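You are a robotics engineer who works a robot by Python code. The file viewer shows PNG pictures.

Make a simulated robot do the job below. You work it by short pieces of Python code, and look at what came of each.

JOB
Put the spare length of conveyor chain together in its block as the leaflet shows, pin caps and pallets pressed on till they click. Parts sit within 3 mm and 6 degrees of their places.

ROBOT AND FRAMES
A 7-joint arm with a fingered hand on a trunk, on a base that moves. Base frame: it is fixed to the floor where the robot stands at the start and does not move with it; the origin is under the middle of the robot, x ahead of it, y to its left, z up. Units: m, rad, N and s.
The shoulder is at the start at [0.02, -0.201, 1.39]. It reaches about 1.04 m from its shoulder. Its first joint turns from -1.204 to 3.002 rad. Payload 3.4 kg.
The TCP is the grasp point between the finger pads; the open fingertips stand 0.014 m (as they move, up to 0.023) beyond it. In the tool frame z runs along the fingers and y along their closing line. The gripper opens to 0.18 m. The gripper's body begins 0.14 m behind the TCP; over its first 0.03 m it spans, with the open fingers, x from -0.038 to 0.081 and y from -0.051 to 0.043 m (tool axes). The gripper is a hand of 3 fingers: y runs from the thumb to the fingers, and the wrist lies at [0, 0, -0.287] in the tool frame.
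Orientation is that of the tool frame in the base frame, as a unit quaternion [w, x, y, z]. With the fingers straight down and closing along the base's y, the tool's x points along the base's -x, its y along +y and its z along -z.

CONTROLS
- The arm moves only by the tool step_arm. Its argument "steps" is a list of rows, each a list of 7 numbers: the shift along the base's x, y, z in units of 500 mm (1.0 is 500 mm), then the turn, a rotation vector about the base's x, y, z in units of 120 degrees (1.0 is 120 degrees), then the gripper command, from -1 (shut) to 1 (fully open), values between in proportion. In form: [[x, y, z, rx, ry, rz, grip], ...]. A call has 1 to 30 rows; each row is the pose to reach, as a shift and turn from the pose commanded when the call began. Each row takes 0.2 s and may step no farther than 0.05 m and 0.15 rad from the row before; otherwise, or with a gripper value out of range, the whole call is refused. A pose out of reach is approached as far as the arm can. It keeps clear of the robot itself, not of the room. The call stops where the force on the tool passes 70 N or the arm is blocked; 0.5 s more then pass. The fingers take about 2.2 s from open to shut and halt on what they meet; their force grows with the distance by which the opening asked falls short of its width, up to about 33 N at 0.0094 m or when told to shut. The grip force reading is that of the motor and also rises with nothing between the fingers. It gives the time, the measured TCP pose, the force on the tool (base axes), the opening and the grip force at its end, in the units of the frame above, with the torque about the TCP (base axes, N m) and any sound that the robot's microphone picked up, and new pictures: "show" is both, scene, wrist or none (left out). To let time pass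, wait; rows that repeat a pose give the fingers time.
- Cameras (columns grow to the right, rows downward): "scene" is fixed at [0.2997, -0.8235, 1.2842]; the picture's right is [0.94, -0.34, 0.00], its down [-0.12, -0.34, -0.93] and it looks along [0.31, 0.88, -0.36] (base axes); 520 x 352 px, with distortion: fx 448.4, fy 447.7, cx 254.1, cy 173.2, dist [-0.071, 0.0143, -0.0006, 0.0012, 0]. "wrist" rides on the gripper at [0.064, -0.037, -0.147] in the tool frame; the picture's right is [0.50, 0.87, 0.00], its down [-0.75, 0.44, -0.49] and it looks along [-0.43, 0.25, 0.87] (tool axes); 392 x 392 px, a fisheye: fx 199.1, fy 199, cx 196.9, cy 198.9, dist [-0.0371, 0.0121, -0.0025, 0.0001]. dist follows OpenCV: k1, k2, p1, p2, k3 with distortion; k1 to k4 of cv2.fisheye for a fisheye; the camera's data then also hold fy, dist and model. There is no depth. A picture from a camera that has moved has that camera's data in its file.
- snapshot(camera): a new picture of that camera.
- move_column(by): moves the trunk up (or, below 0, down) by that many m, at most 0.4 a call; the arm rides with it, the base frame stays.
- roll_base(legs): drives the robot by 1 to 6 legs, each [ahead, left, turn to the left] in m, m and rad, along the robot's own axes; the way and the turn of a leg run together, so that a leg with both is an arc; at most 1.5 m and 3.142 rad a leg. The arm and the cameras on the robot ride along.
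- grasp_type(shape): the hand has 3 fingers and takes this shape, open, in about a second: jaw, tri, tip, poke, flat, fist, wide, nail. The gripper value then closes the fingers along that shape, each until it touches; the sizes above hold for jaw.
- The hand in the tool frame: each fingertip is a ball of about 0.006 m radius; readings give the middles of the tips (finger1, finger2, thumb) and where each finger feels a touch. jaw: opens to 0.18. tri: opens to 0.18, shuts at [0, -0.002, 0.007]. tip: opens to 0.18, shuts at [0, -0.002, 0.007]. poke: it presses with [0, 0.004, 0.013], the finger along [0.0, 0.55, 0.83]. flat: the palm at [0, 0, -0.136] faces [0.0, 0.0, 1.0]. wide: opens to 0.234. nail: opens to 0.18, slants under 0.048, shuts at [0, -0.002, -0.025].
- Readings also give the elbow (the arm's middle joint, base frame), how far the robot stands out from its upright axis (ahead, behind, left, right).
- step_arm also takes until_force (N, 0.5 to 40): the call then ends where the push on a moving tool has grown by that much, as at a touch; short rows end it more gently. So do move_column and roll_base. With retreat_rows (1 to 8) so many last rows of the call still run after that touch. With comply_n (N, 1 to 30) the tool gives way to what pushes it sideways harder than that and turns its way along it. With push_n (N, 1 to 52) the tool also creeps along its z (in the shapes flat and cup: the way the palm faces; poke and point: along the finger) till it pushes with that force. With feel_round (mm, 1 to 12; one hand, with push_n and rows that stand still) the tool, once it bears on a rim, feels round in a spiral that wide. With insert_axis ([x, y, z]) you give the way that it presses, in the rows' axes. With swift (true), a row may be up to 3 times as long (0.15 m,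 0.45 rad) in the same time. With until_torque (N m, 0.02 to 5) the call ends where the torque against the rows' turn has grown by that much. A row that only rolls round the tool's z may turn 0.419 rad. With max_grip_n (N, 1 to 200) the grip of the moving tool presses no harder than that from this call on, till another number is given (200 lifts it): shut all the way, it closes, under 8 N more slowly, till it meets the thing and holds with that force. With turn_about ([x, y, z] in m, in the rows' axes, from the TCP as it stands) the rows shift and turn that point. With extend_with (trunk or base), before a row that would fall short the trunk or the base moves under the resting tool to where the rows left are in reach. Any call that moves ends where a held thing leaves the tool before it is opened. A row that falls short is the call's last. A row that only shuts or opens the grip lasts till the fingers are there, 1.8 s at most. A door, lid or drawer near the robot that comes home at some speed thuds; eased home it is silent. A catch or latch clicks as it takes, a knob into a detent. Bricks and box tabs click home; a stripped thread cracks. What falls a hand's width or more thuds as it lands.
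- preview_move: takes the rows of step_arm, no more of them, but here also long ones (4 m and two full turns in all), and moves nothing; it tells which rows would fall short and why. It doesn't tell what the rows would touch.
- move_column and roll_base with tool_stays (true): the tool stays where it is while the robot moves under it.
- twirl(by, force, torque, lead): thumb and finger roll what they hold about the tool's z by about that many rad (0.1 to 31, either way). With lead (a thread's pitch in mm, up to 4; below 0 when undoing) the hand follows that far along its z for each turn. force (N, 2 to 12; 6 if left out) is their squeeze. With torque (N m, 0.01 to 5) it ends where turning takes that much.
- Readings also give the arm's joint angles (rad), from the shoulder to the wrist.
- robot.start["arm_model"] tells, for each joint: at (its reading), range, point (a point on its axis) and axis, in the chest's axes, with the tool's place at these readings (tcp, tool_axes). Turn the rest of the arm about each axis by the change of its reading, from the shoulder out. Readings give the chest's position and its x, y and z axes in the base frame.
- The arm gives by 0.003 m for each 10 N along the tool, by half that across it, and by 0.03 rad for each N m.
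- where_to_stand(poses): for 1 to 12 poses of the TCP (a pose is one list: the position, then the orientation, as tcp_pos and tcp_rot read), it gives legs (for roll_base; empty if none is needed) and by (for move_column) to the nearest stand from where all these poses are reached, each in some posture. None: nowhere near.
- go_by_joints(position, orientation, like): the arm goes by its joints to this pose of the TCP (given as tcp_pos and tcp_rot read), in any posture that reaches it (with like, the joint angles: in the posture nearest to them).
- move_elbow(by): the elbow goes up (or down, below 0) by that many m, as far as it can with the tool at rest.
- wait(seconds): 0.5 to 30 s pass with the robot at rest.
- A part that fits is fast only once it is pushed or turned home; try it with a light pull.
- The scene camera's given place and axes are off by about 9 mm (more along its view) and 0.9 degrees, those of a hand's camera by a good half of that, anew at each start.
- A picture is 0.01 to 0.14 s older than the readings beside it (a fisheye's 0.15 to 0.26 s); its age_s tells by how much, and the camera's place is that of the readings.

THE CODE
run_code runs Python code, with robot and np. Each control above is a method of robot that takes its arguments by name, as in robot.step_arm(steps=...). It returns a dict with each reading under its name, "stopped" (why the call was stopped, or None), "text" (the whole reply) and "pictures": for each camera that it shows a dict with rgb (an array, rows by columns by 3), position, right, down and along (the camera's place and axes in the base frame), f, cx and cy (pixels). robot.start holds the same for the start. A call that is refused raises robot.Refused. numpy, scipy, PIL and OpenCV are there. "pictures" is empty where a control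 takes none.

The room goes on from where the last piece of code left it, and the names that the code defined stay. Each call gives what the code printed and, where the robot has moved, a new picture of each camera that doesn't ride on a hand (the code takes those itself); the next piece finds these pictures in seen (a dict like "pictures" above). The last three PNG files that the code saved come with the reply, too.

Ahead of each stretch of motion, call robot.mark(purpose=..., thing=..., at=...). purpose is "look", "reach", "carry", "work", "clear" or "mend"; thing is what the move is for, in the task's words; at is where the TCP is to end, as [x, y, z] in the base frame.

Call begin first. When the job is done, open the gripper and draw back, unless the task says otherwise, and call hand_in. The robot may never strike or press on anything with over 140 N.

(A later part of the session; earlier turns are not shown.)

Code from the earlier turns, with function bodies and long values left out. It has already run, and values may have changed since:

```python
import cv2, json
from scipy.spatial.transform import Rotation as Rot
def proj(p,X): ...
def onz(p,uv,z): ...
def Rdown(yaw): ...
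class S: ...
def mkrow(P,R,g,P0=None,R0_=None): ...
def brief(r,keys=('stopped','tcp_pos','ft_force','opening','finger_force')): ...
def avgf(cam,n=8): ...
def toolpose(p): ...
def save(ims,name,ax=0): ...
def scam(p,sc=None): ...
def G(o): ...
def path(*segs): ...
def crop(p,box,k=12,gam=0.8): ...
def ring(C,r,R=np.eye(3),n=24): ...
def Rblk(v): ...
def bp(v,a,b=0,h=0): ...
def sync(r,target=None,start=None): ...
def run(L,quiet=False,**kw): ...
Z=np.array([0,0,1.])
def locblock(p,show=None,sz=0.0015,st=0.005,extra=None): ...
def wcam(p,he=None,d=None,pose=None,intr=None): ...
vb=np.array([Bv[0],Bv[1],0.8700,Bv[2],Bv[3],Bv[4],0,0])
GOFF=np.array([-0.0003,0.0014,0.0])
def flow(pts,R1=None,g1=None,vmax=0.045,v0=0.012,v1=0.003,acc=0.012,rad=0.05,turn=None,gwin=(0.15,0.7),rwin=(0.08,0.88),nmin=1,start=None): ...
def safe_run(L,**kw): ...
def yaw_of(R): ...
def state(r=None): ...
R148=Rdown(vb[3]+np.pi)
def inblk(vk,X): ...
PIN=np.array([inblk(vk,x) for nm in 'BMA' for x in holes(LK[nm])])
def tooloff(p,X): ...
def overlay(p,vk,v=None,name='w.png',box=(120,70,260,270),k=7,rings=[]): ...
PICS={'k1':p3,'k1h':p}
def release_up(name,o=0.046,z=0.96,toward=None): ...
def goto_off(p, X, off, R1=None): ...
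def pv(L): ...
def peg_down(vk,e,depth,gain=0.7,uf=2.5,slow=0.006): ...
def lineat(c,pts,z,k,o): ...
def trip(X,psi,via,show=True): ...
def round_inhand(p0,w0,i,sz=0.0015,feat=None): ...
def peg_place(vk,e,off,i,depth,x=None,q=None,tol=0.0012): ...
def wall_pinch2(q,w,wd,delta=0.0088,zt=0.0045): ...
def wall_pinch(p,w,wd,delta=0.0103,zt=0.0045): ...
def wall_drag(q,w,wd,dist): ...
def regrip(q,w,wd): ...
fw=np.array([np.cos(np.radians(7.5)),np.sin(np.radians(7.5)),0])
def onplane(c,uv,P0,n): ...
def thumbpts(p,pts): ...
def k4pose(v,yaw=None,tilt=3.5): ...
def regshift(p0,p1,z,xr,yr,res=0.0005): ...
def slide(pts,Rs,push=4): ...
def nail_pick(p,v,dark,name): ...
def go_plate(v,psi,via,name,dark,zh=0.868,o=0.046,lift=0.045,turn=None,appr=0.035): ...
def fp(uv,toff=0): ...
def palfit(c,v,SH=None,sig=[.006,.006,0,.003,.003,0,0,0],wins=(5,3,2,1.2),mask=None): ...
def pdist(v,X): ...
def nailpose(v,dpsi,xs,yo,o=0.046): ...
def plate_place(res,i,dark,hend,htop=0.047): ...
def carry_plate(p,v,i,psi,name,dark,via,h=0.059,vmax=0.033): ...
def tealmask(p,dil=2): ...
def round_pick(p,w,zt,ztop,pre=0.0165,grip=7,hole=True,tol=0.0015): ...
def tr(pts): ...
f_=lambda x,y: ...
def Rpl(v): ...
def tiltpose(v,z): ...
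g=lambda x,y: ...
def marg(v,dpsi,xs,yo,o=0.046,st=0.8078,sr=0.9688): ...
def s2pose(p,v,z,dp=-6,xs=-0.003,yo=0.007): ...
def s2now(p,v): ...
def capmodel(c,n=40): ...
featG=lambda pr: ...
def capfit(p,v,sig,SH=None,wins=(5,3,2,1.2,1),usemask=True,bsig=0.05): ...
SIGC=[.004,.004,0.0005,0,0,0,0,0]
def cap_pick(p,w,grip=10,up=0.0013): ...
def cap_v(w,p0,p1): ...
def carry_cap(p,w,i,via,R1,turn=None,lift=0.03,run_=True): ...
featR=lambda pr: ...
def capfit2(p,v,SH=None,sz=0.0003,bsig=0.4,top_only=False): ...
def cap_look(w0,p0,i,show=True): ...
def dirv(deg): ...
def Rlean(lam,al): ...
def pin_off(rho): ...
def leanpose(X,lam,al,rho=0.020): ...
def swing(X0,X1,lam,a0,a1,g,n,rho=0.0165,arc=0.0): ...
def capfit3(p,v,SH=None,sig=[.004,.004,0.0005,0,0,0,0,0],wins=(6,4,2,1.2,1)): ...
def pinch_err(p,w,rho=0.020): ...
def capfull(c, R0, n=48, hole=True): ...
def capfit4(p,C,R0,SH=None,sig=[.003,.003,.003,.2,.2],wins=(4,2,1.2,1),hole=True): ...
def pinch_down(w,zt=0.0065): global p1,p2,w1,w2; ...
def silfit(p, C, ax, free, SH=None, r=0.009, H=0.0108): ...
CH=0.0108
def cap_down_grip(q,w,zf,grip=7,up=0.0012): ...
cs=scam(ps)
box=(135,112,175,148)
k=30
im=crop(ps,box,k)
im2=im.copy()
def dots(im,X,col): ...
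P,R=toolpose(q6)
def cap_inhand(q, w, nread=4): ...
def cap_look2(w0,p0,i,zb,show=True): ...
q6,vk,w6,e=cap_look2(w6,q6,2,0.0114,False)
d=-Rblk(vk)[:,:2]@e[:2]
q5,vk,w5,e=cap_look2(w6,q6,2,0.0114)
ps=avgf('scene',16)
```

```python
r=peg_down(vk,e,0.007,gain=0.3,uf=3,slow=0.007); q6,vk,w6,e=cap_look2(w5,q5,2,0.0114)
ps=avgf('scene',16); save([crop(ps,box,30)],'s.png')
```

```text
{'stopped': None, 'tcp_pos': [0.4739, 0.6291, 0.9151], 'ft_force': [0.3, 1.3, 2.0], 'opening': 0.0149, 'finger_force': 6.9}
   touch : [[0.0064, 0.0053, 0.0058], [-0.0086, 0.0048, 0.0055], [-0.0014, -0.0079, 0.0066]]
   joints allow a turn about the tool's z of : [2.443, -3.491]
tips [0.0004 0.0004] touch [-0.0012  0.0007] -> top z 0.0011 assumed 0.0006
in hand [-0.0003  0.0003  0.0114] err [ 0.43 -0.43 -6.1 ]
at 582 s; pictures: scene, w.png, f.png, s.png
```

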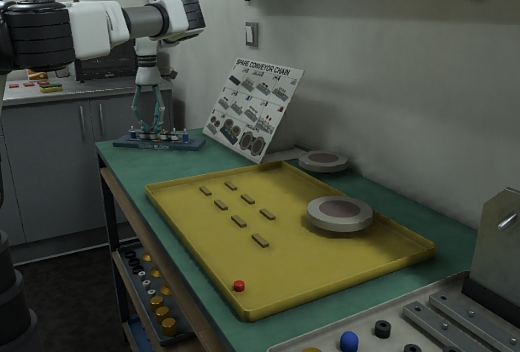

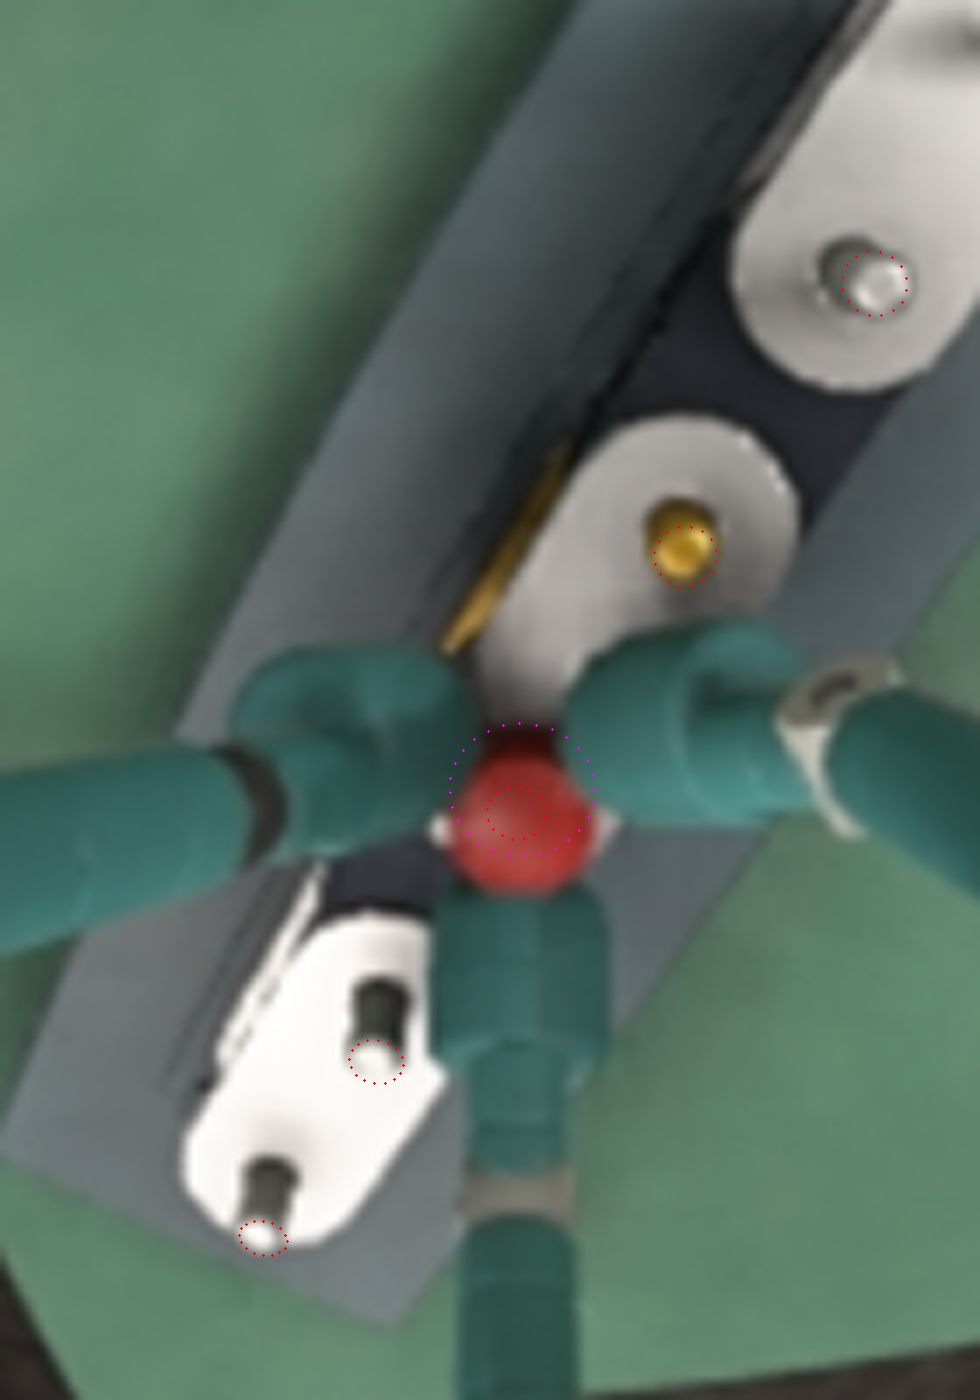

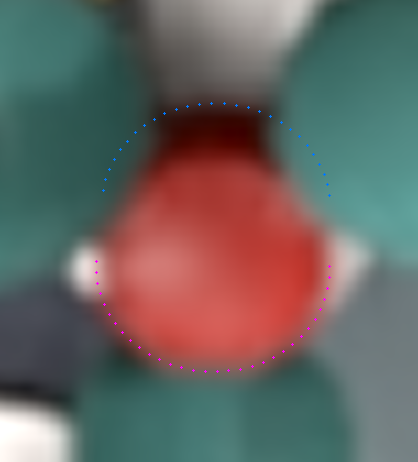

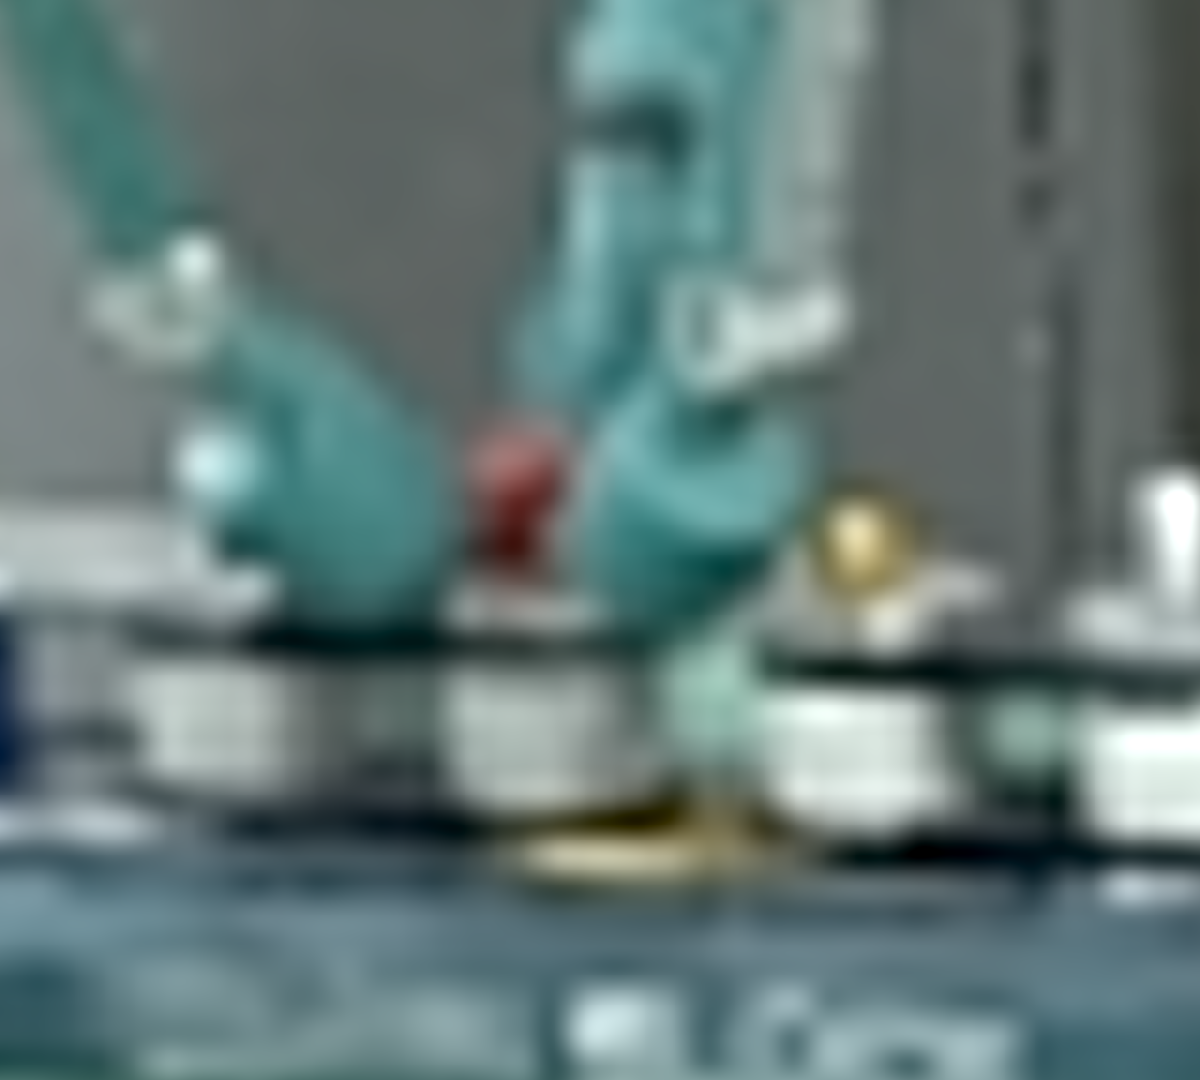

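```python
def cap_press(e,uf=18,depth=0.020):
    d=-Rblk(vk)[:,:2]@e[:2]*0.5; d[2]=0; P0=S.P+d
    robot.mark(purpose='work',thing='pin cap',at=(P0+Z*0.011).round(3).tolist())
    run([(S.P,S.R,G(0.024))],quiet=True)
    r=run([(S.P+Z*0.007,S.R,G(0.024)),(P0+Z*0.017,S.R,G(0.024)),(P0+Z*0.019,S.R,G(0.016)),(P0+Z*0.019,S.R,-1.0)],max_grip_n=8); print(r['fingertips'])
    q=avgf('wrist',6); vk2,info=locblock(q); P,R=toolpose(q); print('grip centre rel. pin',((inblk(vk2,P+R@(GOFF+[0,0,0.014]))-PIN[CI])*1000).round(2))
    return q,vk2
CI=2
q,vk=cap_press(e); ps=avgf('scene',8); save([crop(q,(140,130,250,250),7,0.7),crop(ps,box,20)],'w.png',1)
```

```text
{'stopped': None, 'tcp_pos': [0.4751, 0.6296, 0.9344], 'ft_force': [-0.4, 0.1, 0.1], 'opening': 0.0001, 'finger_force': 8.0}
   joints allow a turn about the tool's z of : [2.443, -3.491]
[[0.004, 0.0027, 0.0074], [-0.0053, 0.0028, 0.007], [0.0003, -0.0045, 0.0075]]
grip centre rel. pin [0.22 1.06 9.38]
at 586 s; pictures: scene, w.png
```

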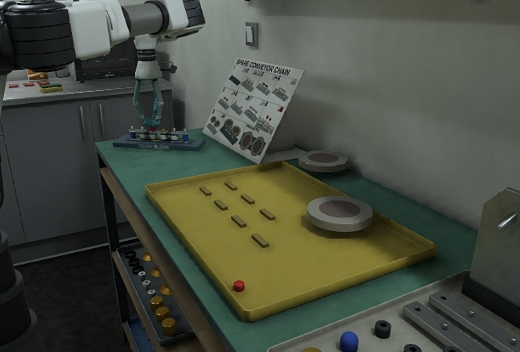

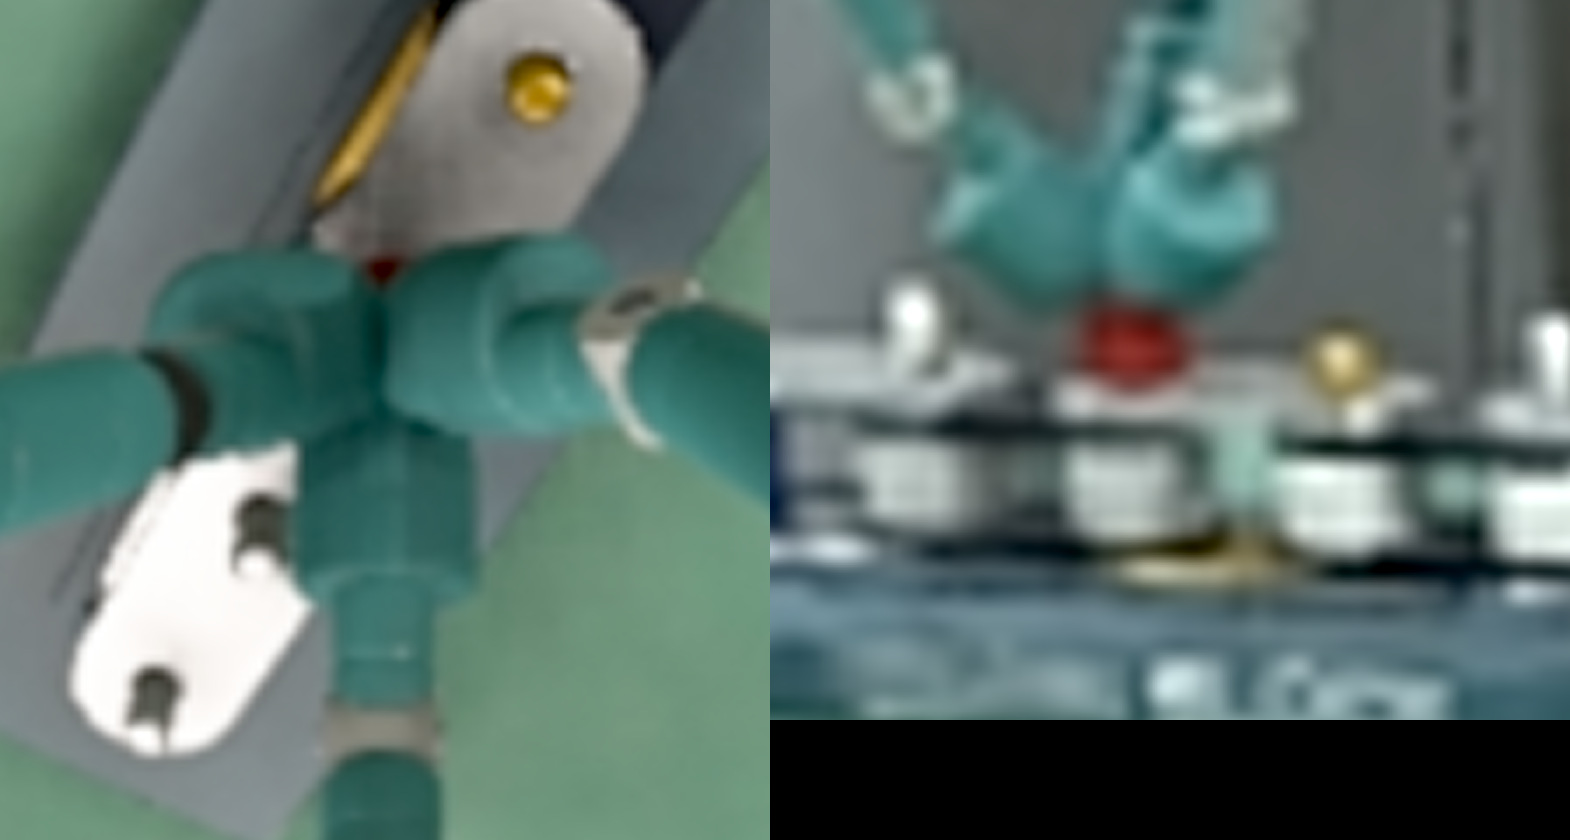

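```python
d=-Rblk(vk)[:,1]*0.0006; d[2]=0
r=run(path((S.P+d-Z*0.003,S.R,None,1),(S.P+d-Z*0.019,S.R,None,8)),until_force=18,max_grip_n=15); print(r['text'])
q=avgf('wrist',6); vk,info=locblock(q); P,R=toolpose(q); print('grip centre rel. pin',((inblk(vk,P+R@(GOFF+[0,0,0.014]))-PIN[CI])*1000).round(2))
```

```text
{'stopped': "stopped in row 9: the force on the tool changed by as much as was asked; the commanded pose now lies on the row's line, as far along as the tool got", 'tcp_pos': [0.4737, 0.6312, 0.9265], 'ft_force': [1.3, -1.4, 3.6], 'opening': 0.0001, 'finger_force': 15.1}
   joints allow a turn about the tool's z of : [2.443, -3.491]
   heard : snap
   stopped in row 9 : the force on the tool changed by as much as was asked; the commanded pose now lies on the row's line, as far along as the tool got
time: 588.0
tcp_pos: [0.4737, 0.6312, 0.9265]
tcp_rot: [-0.006, 0.963, -0.271, 0.003]
ft_force: [1.3, -1.4, 3.6]
ft_torque: [-0.02, -0.03, 0.0]
opening: 0.0001
finger_force: 15.1
shape: jaw
fingertips: [[0.004, 0.0027, 0.0074], [-0.0045, 0.0026, 0.0072], [0.0003, -0.0026, 0.007]]
joint angles: [1.707, 0.534, -1.887, 1.035, -1.37, 1.381, 0.585]
elbow: [0.5088, 0.2759, 1.277]
joints allow a turn about the tool's z of: [2.443, -3.491]
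trunk travel left (down, up): [-0.356, 0.186]
robot x, y, heading: [0.02, 0.0888, 1.131]
stands out: [0.755, 0.277, 0.26, 0.455]
chest position: [0.0282, 0.1023, 1.2494]
chest axes: [[0.4202, 0.9067, -0.0361], [-0.9072, 0.4206, 0.004], [0.0188, 0.0311, 0.9993]]
heard: snap
stopped in row 9: the force on the tool changed by as much as was asked; the commanded pose now lies on the row's line, as far along as the tool got
grip centre rel. pin [0.03 0.3  3.43]
at 588 s; pictures: scene
```

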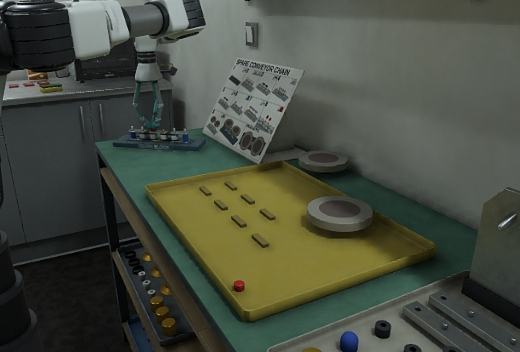

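```python
def cap_pull(q,vk,i):
    P,R=toolpose(q); e=inblk(vk,P+R@(GOFF+[0,0,0.014]))-PIN[i]; d=-Rblk(vk)[:,:2]@e[:2]*0.6; d[2]=0
    dz=(0.0333+0.0022)-(PIN[i,2]+e[2]); P0=S.P+d+Z*0.001*0
    robot.mark(purpose='work',thing='pin cap',at=(P0+Z*dz).round(3).tolist())
    zoff=max(0,S.last['ft_force'][2])*0.0003
    r=run([(P0+Z*(0.003+zoff),S.R,-1.0),(P0+Z*(0.003+zoff),S.R,G(0.026))],quiet=True)
    r=run(path((P0+Z*(dz+zoff),S.R,None,4)),until_force=2.5,quiet=True); print('down',r['stopped'],r.get('touch'))
    r=run([(S.P,S.R,-1.0)],max_grip_n=6); a=avgf('scene',10); z0=r['tcp_pos'][2]; Pb=S.P.copy()
    r=run(path((S.P+Z*0.004,S.R,None,4)),until_force=2.0); b=avgf('scene',10); print('rise',round(r['tcp_pos'][2]-z0,4))
    save([crop(a,(135,112,185,148),16),crop(b,(135,112,185,148),16)],'s.png',1); return Pb
Pb=cap_pull(q,vk,2)
```

```text
down None None
{'stopped': None, 'tcp_pos': [0.4743, 0.6292, 0.9187], 'ft_force': [0.1, -0.2, -0.5], 'opening': 0.0154, 'finger_force': 4.4}
   mean force : [-0.03, -0.18, 0.16]
   touch : [[0.0075, 0.0038, 0.0065], [-0.0093, 0.0047, 0.0071], [-0.0009, -0.0082, 0.0073]]
   joints allow a turn about the tool's z of : [2.443, -3.491]
{'stopped': "stopped in row 4: the force on the tool changed by as much as was asked; the commanded pose now lies on the row's line, as far along as the tool got", 'tcp_pos': [0.4748, 0.63, 0.9189], 'ft_force': [-0.1, -0.9, -0.3], 'opening': 0.0153, 'finger_force': 5.0}
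   touch : [[0.0068, 0.0043, 0.0079], [-0.008, 0.005, 0.0086], [-0.0014, -0.009, 0.0081]]
   joints allow a turn about the tool's z of : [2.443, -3.491]
   stopped in row 4 : the force on the tool changed by as much as was asked; the commanded pose now lies on the row's line, as far along as the tool got
rise 0.0002
at 593 s; pictures: scene, s.png
```

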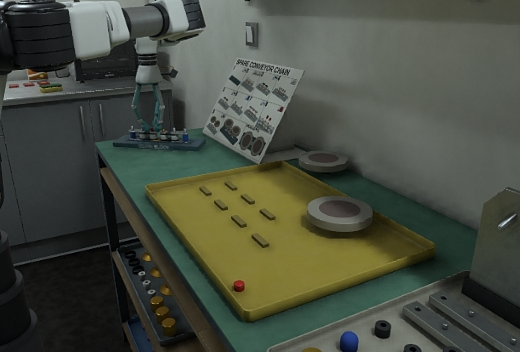

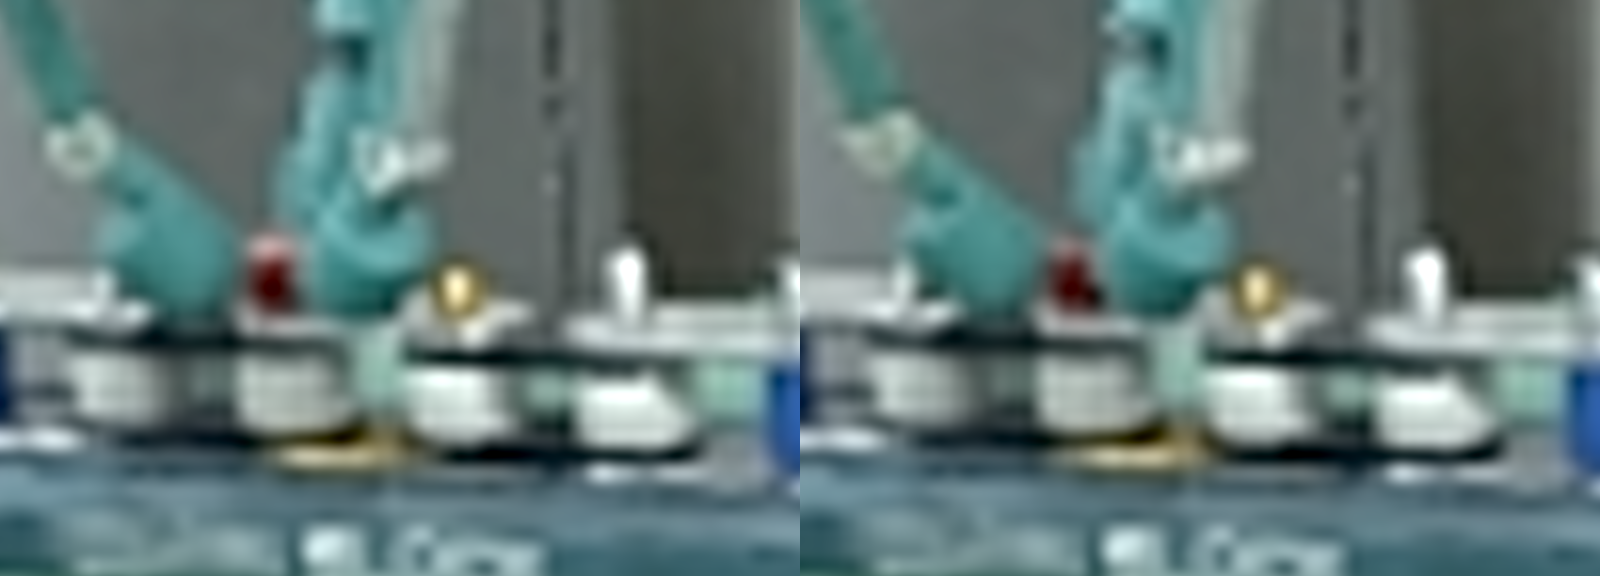

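```python
def fullpv(L):
    idx=np.unique(np.linspace(0,len(L)-1,min(len(L),30)).round().astype(int)); return robot.preview_move(steps=[mkrow(*L[i]) for i in idx])['text'].split('\n')[0]
state()
for psi in (97.5,217.5):
  for via in ([[0.56,0.1,0.95]],[[0.62,0.1,0.95],[0.62,-0.22,0.94]],[[0.47,0.1,0.95]]):
    Pg=np.array([0.4753,-0.256,0.87]); st=(S.P+Z*0.04,S.R,G(0.028)); t=np.radians(psi)-yaw_of(S.R)
    A=flow([np.array(v_) for v_ in via]+[Pg+Z*0.06,Pg],Rdown(np.radians(psi)),vmax=0.045,rad=0.1,turn=t,start=st)
    print(psi,via,len(A),fullpv([st]+A)[:420])
print(robot.where_to_stand(poses=[[0.4753,-0.256,0.87,*Rot.from_matrix(Rdown(np.radians(97.5))).as_quat()[[3,0,1,2]]],[0.505,0.608,0.92,*Rot.from_matrix(R148).as_quat()[[3,0,1,2]]]])['text'].split('\n')[0])
```

```text
t 592.8 elbow [0.5143, 0.2774, 1.2698] q [1.695, 0.531, -1.887, 1.025, -1.37, 1.381, 0.579] tips [[0.011, 0.0063, 0.0071], [-0.0123, 0.0075, 0.0069], [0.0002, -0.0125, 0.0067]]
97.5 [[0.56, 0.1, 0.95]] 25 would fall short: row 19, 20, 21, 22, 23, 24, 25, 26 (row 19: joint 2 at its end (1 is at the shoulder); short by 0.047 m and 0.052 rad; another posture of the arm reaches the last pose; with extend_with the robot looks for a place from which the rows are in reach)
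97.5 [[0.62, 0.1, 0.95], [0.62, -0.22, 0.94]] 28 every row is in reach
97.5 [[0.47, 0.1, 0.95]] 25 would fall short: row 18, 19, 20, 21, 22, 23, 24, 25, 26 (row 18: joint 2 at its end (1 is at the shoulder); short by 0.032 m and 0.035 rad; another posture of the arm reaches the last pose; with extend_with the robot looks for a place from which the rows are in reach)
217.5 [[0.56, 0.1, 0.95]] 25 would fall short: row 19, 20, 21, 22, 23, 24, 25, 26 (row 19: joint 2 at its end (1 is at the shoulder); short by 0.048 m and 0.07 rad; another posture of the arm reaches the last pose; with extend_with the robot looks for a place from which the rows are in reach)
217.5 [[0.62, 0.1, 0.95], [0.62, -0.22, 0.94]] 28 would fall short: row 24, 25, 26, 27 (row 24: joint 2, 7 at its end (1 is at the shoulder); short by 0.012 m and 0.017 rad; another posture of the arm reaches the last pose; with extend_with the robot looks for a place from which the rows are in reach)
217.5 [[0.47, 0.1, 0.95]] 25 would fall short: row 18, 19, 20, 21, 22, 23, 24, 25, 26 (row 18: joint 2 at its end (1 is at the shoulder); short by 0.033 m and 0.035 rad; another posture of the arm reaches the last pose; with extend_with the robot looks for a place from which the rows are in reach)
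legs: []
at 593 s; pictures: scene
```

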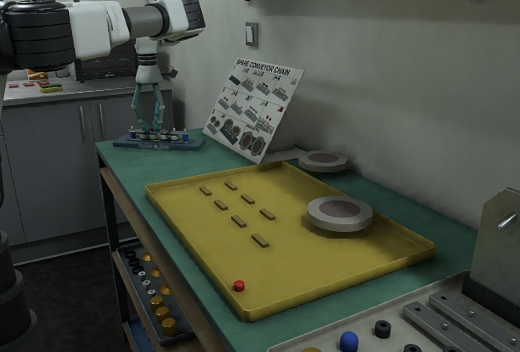

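```python
R97=Rdown(np.radians(97.5)); wr1=np.r_[0.4753,-0.256,0.8555,0.009,CH,0.0003,0,0]
Pg=np.r_[wr1[:2],0.893]-R97@GOFF
L0=[(S.P+Z*0.008,S.R,G(0.024)),(S.P+Z*0.03,S.R,G(0.024))]
A=flow([np.array([0.50,0.55,0.96]),np.array([0.62,0.1,0.95]),np.array([0.62,-0.22,0.94]),Pg+Z*0.035,Pg],R97,G(0.028),vmax=0.048,v0=0.022,rad=0.1,turn=np.radians(97.5)-yaw_of(S.R),start=L0[-1])
print(len(A),fullpv(L0+A+[(Pg-Z*0.025,R97,G(0.028))]))
B=flow([np.array([0.62,-0.22,0.94]),np.array([0.62,0.1,0.95]),np.array([0.52,0.55,0.96])],R148,vmax=0.048,v0=0.022,rad=0.1,start=(Pg,R97,G(0.028)))
print(fullpv(L0+A+B)[:300])
if 'every row' in fullpv(L0+A):
    release_up('pin cap',0.024,z=0.95)
    robot.mark(purpose='reach',thing='pin cap',at=[0.475,-0.256,0.87])
    r=run(L0+A); 
    if not r['stopped']: r=run([A[-1]]*2)
    state()
    p=avgf('wrist',8); SH=[]; w,info=capfit(p,wr1,SIGC,SH,wins=(7,4,2,1.2,1)); print(w.round(4),info,tooloff(p,w[:3]).round(4)); save(SH+[crop(p,(100,90,300,290),4)],'w.png',1); PICS['r1']=p
```

```text
25 every row is in reach
every row is in reach
{'stopped': None, 'tcp_pos': [0.4781, -0.2547, 0.8945], 'ft_force': [0.3, -0.1, -0.1], 'opening': 0.0282, 'finger_force': 0.2}
   joints allow a turn about the tool's z of : [5.236, -1.745]
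{'stopped': None, 'tcp_pos': [0.4781, -0.2546, 0.8945], 'ft_force': [-1.6, 0.1, 0.5], 'opening': 0.0282, 'finger_force': 0.2}
   mean force : [-0.13, 0.03, 0.05]
   joints allow a turn about the tool's z of : [5.236, -1.745]
t 603.3 elbow [0.3769, -0.1733, 1.5317] q [0.365, 2.546, -2.239, 2.323, 0.504, 0.166, -1.606] tips [[0.0181, 0.0095, 0.0067], [-0.0179, 0.0102, 0.0065], [0.0, -0.0213, 0.0073]]
[ 0.475  -0.2554  0.8553  0.009   0.0108  0.0003  0.      0.    ] {'n': 35, 'N': 40, 'med': 0.1, 'inl': 1.0, 'bias': -0.04} [-0.0005  0.0018  0.0412]
at 603 s; pictures: scene, w.png
```

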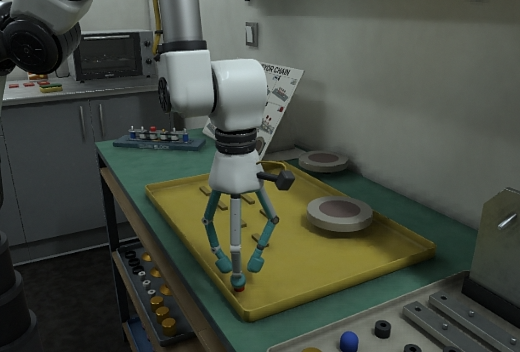

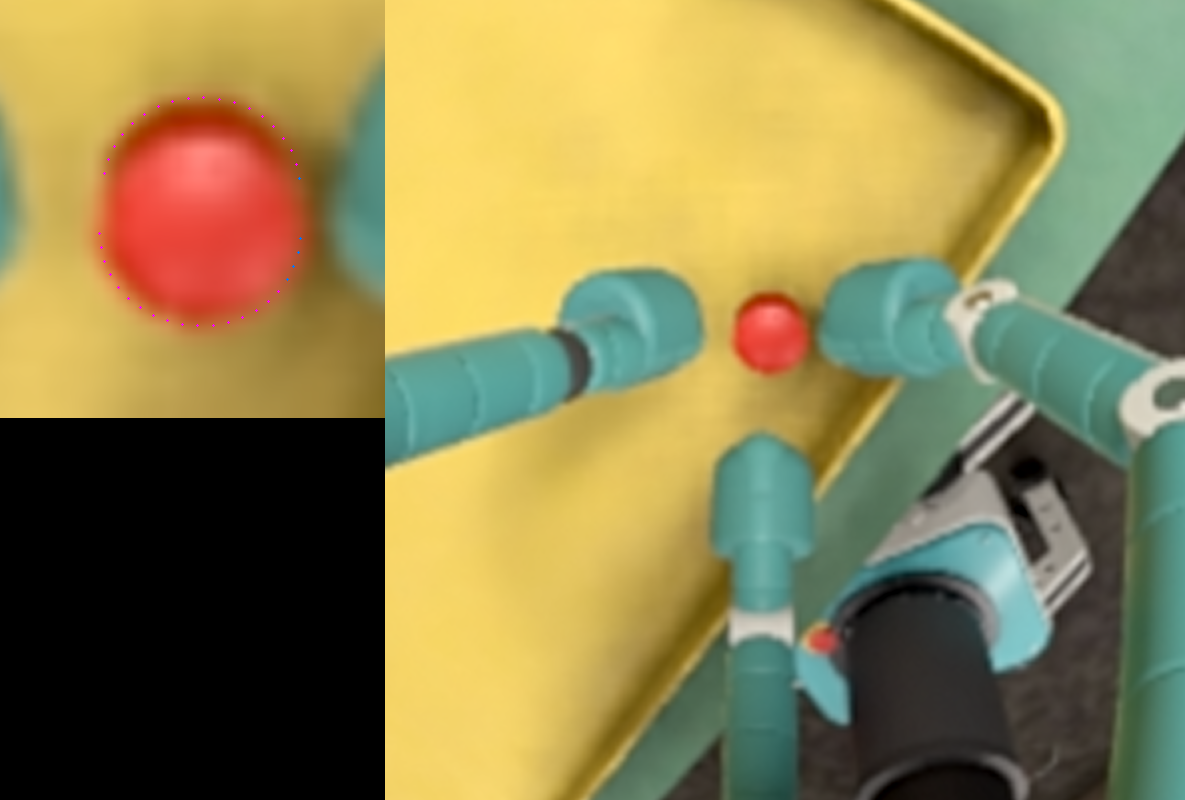

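```python
c=wcam(p); g=lambda x,y:np.array([(x-385)/4+100-.5,y/4+90-.5])
rim=[onz(c,g(*u_),0.8775)@fw for u_ in [(1005,215),(885,395),(835,468),(680,680)]]; print('cap to rim',(w[:3]@fw-np.array(rim)).round(4))
P1=goto_off(p,w[:3],[0,0,0.027]); L=path((P1+Z*0.004,S.R,None,1),(P1,S.R,None,2)); print(pv(L+[(P1-Z*0.018,S.R,S.g)]))
if np.min(w[:3]@fw-np.array(rim))>0.024:
    run(L,quiet=True)
    q=avgf('wrist',6); w,info=capfit(q,np.r_[w[:2],0.8555,w[3:]],SIGC); print('above',tooloff(q,w[:3]).round(4),info)
    if np.linalg.norm(tooloff(q,w[:3])[:2])<0.004: p2,w2,ok=cap_down_grip(q,w,0.8555,grip=6,up=0.0015); print(ok)
```

```text
cap to rim [0.0265 0.0275 0.0279 0.0282]
(True, 'every row is in reach')
above [ 0.0008 -0.0005  0.0263] {'n': 35, 'N': 40, 'med': 0.09, 'inl': 0.89, 'bias': -0.03}
{'stopped': "stopped in row 7: the force on the tool changed by as much as was asked; the commanded pose now lies on the row's line, as far along as the tool got", 'tcp_pos': [0.4746, -0.2558, 0.8684], 'ft_force': [0.0, 0.7, 0.6], 'opening': 0.0292, 'finger_force': 0.1}
   joints allow a turn about the tool's z of : [5.411, -2.269]
   stopped in row 7 : the force on the tool changed by as much as was asked; the commanded pose now lies on the row's line, as far along as the tool got
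down [-0.0021 -0.0006  0.016 ] {'n': 38, 'N': 60, 'med': 0.11, 'inl': 0.97, 'bias': 0.08}
{'stopped': None, 'tcp_pos': [0.4766, -0.2541, 0.8699], 'ft_force': [0.8, 0.5, -0.1], 'opening': 0.0156, 'finger_force': 6.1}
   touch : [[0.0085, 0.0048, 0.0071], [-0.0079, 0.0051, 0.0071], [0.0002, -0.0075, 0.0048]]
   joints allow a turn about the tool's z of : [5.411, -2.269]
held [-0.0006  0.0013  0.017 ] {'n': 37, 'N': 60, 'med': 0.13, 'inl': 0.86, 'bias': 0.24} [[0.0117, 0.0072, 0.0075], [-0.0114, 0.0073, 0.0072], [-0.0004, -0.0123, 0.0067]]
True
at 607 s; pictures: scene, w.png
```

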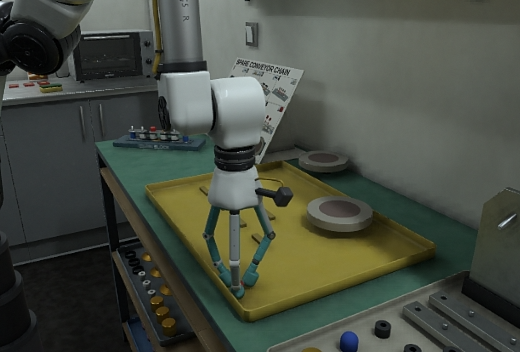

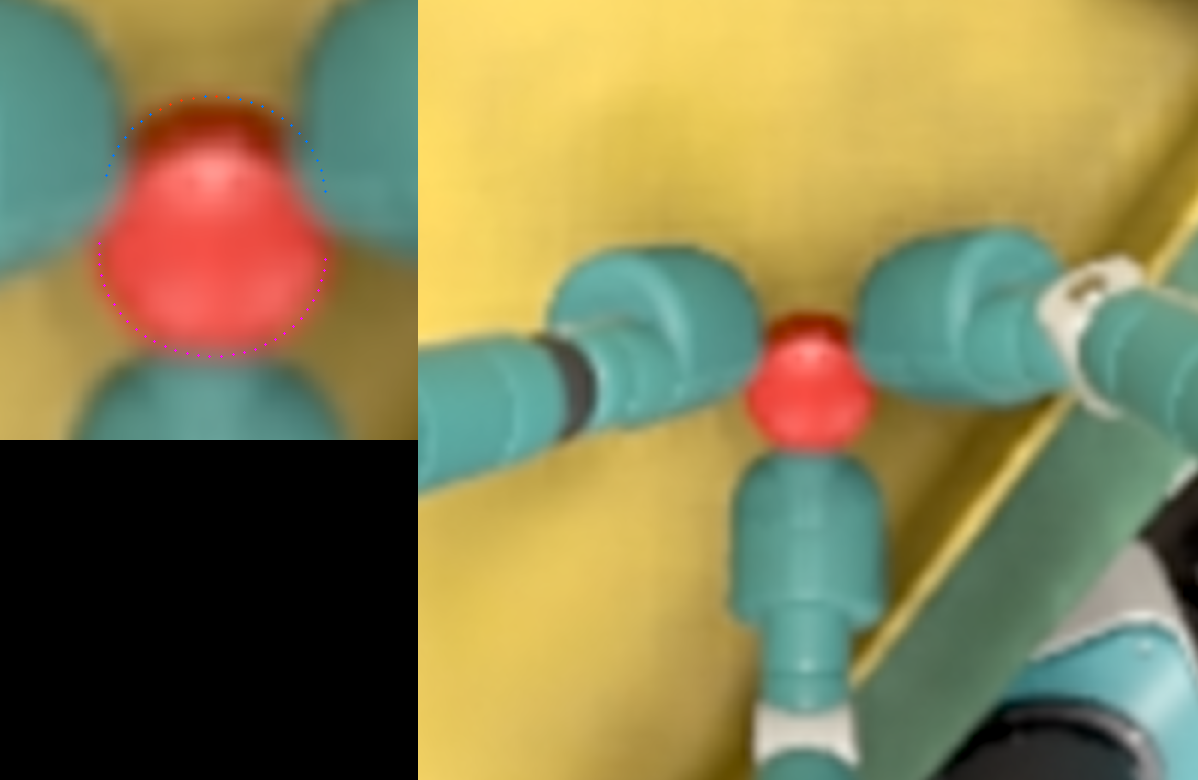

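```python
w2z=w2.copy(); P,R=toolpose(p2); w2z[:3]=P+R@(np.array([0.0002,0.0008,0.013])+GOFF)
via=[[0.52,-0.25,0.93],[0.62,-0.20,0.94],[0.62,0.1,0.95],[0.52,0.48,0.96]]
L=carry_cap(p2,w2z,3,via,R148,run_=False); print(len(L),fullpv(L)[:400])
if 'every row' in fullpv(L):
    robot.mark(purpose='carry',thing='pin cap',at=L[-1][0].round(3).tolist())
    r=run(L); state()
    if not r['stopped']:
        q4,vk,w4,e=cap_look2(w2,p2,3,0.0135); ps=avgf('scene',16); save([crop(ps,(135,112,185,148),24)],'s.png')
```

```text
31 would fall short: row 26, 27, 28, 29, 30 (row 26: joint 1, 2 at its end (1 is at the shoulder); short by 0.016 m and 0.0 rad; another posture of the arm reaches the last pose; with extend_with the robot looks for a place from which the rows are in reach)
at 607 s; pictures: scene
```

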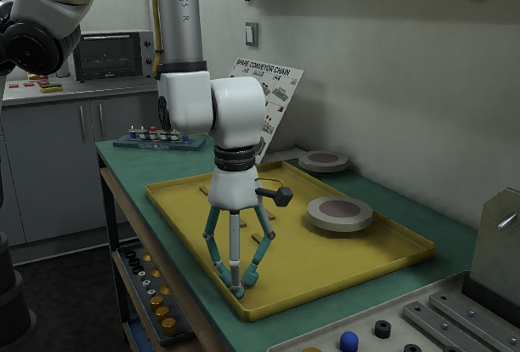

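```python
for via in ([[0.52,-0.25,0.93],[0.70,-0.20,0.95],[0.70,0.05,0.95],[0.52,0.48,0.96]],[[0.52,-0.25,0.93],[0.76,-0.22,0.95],[0.74,0.05,0.95],[0.52,0.48,0.96]],[[0.52,-0.24,0.95],[0.62,-0.15,1.02],[0.60,0.15,1.02],[0.52,0.48,0.97]],[[0.50,-0.2,0.93],[0.52,0.1,0.95],[0.52,0.48,0.96]],[[0.48,-0.2,0.93],[0.44,0.1,0.95],[0.48,0.48,0.96]]):
    L=carry_cap(p2,w2z,3,via,R148,run_=False); print(len(L),fullpv(L)[:170])
```

```text
33 would fall short: row 26, 27, 28, 29, 30 (row 26: joint 1, 2 at its end (1 is at the shoulder); short by 0.016 m and 0.0 rad; another posture of the arm reaches the last 
35 would fall short: row 27, 28, 29, 30 (row 27: joint 1, 2 at its end (1 is at the shoulder); short by 0.017 m and 0.0 rad; another posture of the arm reaches the last pose
31 would fall short: row 9, 10, 11, 12, 13, 14, 15, 16, 17, 18, 19, 20, 21, 22, 23, 24, 25, 26, 27, 28, 29, 30 (row 9: joint 1, 2 at its end (1 is at the shoulder); short by
29 would fall short: row 7, 8, 9, 10, 11, 12, 13, 14, 15, 16, 17, 18, 19, 20, 21, 22, 23, 24, 25, 26, 27, 28, 29 (row 7: joint 2, 4 at its end (1 is at the shoulder); short 
29 would fall short: row 6, 7, 8, 9, 10, 11, 12, 13, 14, 15, 16, 17, 18, 19, 20, 21, 22, 23, 24, 25, 26, 27, 28, 29 (row 6: joint 2, 4 at its end (1 is at the shoulder); sho
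at 607 s; pictures: scene
```

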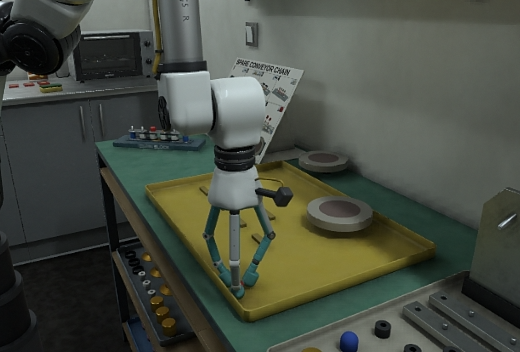

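```python
robot.mark(purpose='carry',thing='pin cap',at=[0.505,0.608,0.935])
L=path((S.P+Z*0.006,S.R,None,1),(S.P+Z*0.03,S.R,None,2))
L+=flow([np.array([0.53,-0.24,0.925]),np.array([0.63,-0.13,0.93])],Rdown(np.radians(110)),vmax=0.04,v0=0.018,rad=0.08,start=L[-1])
r=safe_run(L); state()
if r is not None and not r['stopped']:
    r=robot.move_elbow(by=-0.22); sync(r,(S.P,S.R)); brief(r); state()
    Xt=bp(vb,PIN[3,0],PIN[3,1],PIN[3,2]+0.010); P1=Xt-R148@(np.array([0.0002,0.0008,0.013])+GOFF)+[0,0,-0.001]
    dirn=P1-np.array([0.53,0.48,0.96]); dirn[2]=0; dirn/=np.linalg.norm(dirn)
    L=flow([np.array([0.60,0.15,0.945]),np.array([0.53,0.48,0.96]),P1-dirn*0.04+Z*0.022,P1],R148,vmax=0.045,v0=0.012,rad=0.1); L+=[L[-1]]*2; print(len(L),fullpv(L)[:300])
```

```text
{'stopped': None, 'tcp_pos': [0.6311, -0.1325, 0.9301], 'ft_force': [0.0, -0.1, 0.3], 'opening': 0.0151, 'finger_force': 5.9}
   touch : [[0.0087, 0.0044, 0.0062], [-0.0069, 0.0053, 0.0064], [0.0005, -0.007, 0.0052]]
   joints allow a turn about the tool's z of : [4.887, -2.967]
t 611.2 elbow [0.4605, -0.0385, 1.5369] q [-0.101, 2.503, -1.653, 2.155, 0.51, 0.394, -1.323] tips [[0.0117, 0.0072, 0.0075], [-0.0103, 0.0066, 0.0069], [-0.0004, -0.0123, 0.0067]]
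{'stopped': None, 'tcp_pos': [0.6294, -0.1327, 0.9303], 'ft_force': [-1.2, -0.2, -0.4], 'opening': 0.0153, 'finger_force': 6.5}
   touch : [[0.0079, 0.0044, 0.0055], [-0.0078, 0.0037, 0.0065], [0.0004, -0.0077, 0.006]]
   out of reach, approached as far as the arm can : row 1
t 614.3 elbow [0.3458, -0.3197, 1.3398] q [1.271, 2.463, -1.651, 1.866, -1.407, 1.213, 0.154] tips [[0.0113, 0.0065, 0.0072], [-0.0109, 0.006, 0.0076], [-0.0004, -0.0123, 0.0067]]
23 every row is in reach
at 614 s; pictures: scene
```

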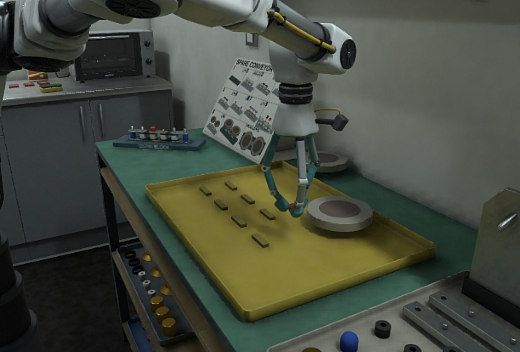

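```python
r=run(L); state()
if not r['stopped']:
    q4,vk,w4,e=cap_look2(w2,p2,3,0.0135); ps=avgf('scene',24)
    def side(ps,vk,w,box=(140,112,180,148),k=28):
        cs=scam(ps); im=crop(ps,box,k)
        def dots(X,col):
            for x in X: cv2.circle(im,tuple(int(round((a-b+.5)*k-.5)) for a,b in zip(proj(cs,x)+[-0.4,0.1],box[:2])),2,col,-1)
        for j in range(6): dots(ring(bp(vk,*PIN[j]),0.0033,np.eye(3),12),(255,0,255)); dots(ring(bp(vk,PIN[j,0],PIN[j,1],0.0333),0.0033,np.eye(3),12),(0,255,255))
        if w is not None: dots(ring(w[:3],0.009,np.eye(3),24),(255,255,0)); dots(ring(w[:3]+Z*CH,0.009,np.eye(3),24),(255,255,0))
        save([im],'s.png')
    side(ps,vk,w4)
```

```text
{'stopped': None, 'tcp_pos': [0.5068, 0.6113, 0.933], 'ft_force': [-0.2, -1.3, 0.7], 'opening': 0.0154, 'finger_force': 5.7}
   mean force : [0.82, 0.23, -0.2]
   touch : [[0.0077, 0.0031, 0.0065], [-0.0078, 0.0038, 0.006], [-0.0001, -0.0087, 0.0053]]
   joints allow a turn about the tool's z of : [2.443, -3.491]
t 618.9 elbow [0.5274, 0.2523, 1.1951] q [1.408, 0.599, -1.234, 1.052, -1.836, 1.677, 0.529] tips [[0.0113, 0.006, 0.0055], [-0.0109, 0.006, 0.0076], [-0.0004, -0.0123, 0.0067]]
tips [0.0002 0.0002] touch [-0.0001 -0.0006] -> top z 0.0019 assumed 0.0027
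in hand [-0.0004 -0.0001  0.0135] err [ 0.02  1.04 10.01]
at 619 s; pictures: scene, w.png, f.png, s.png
```

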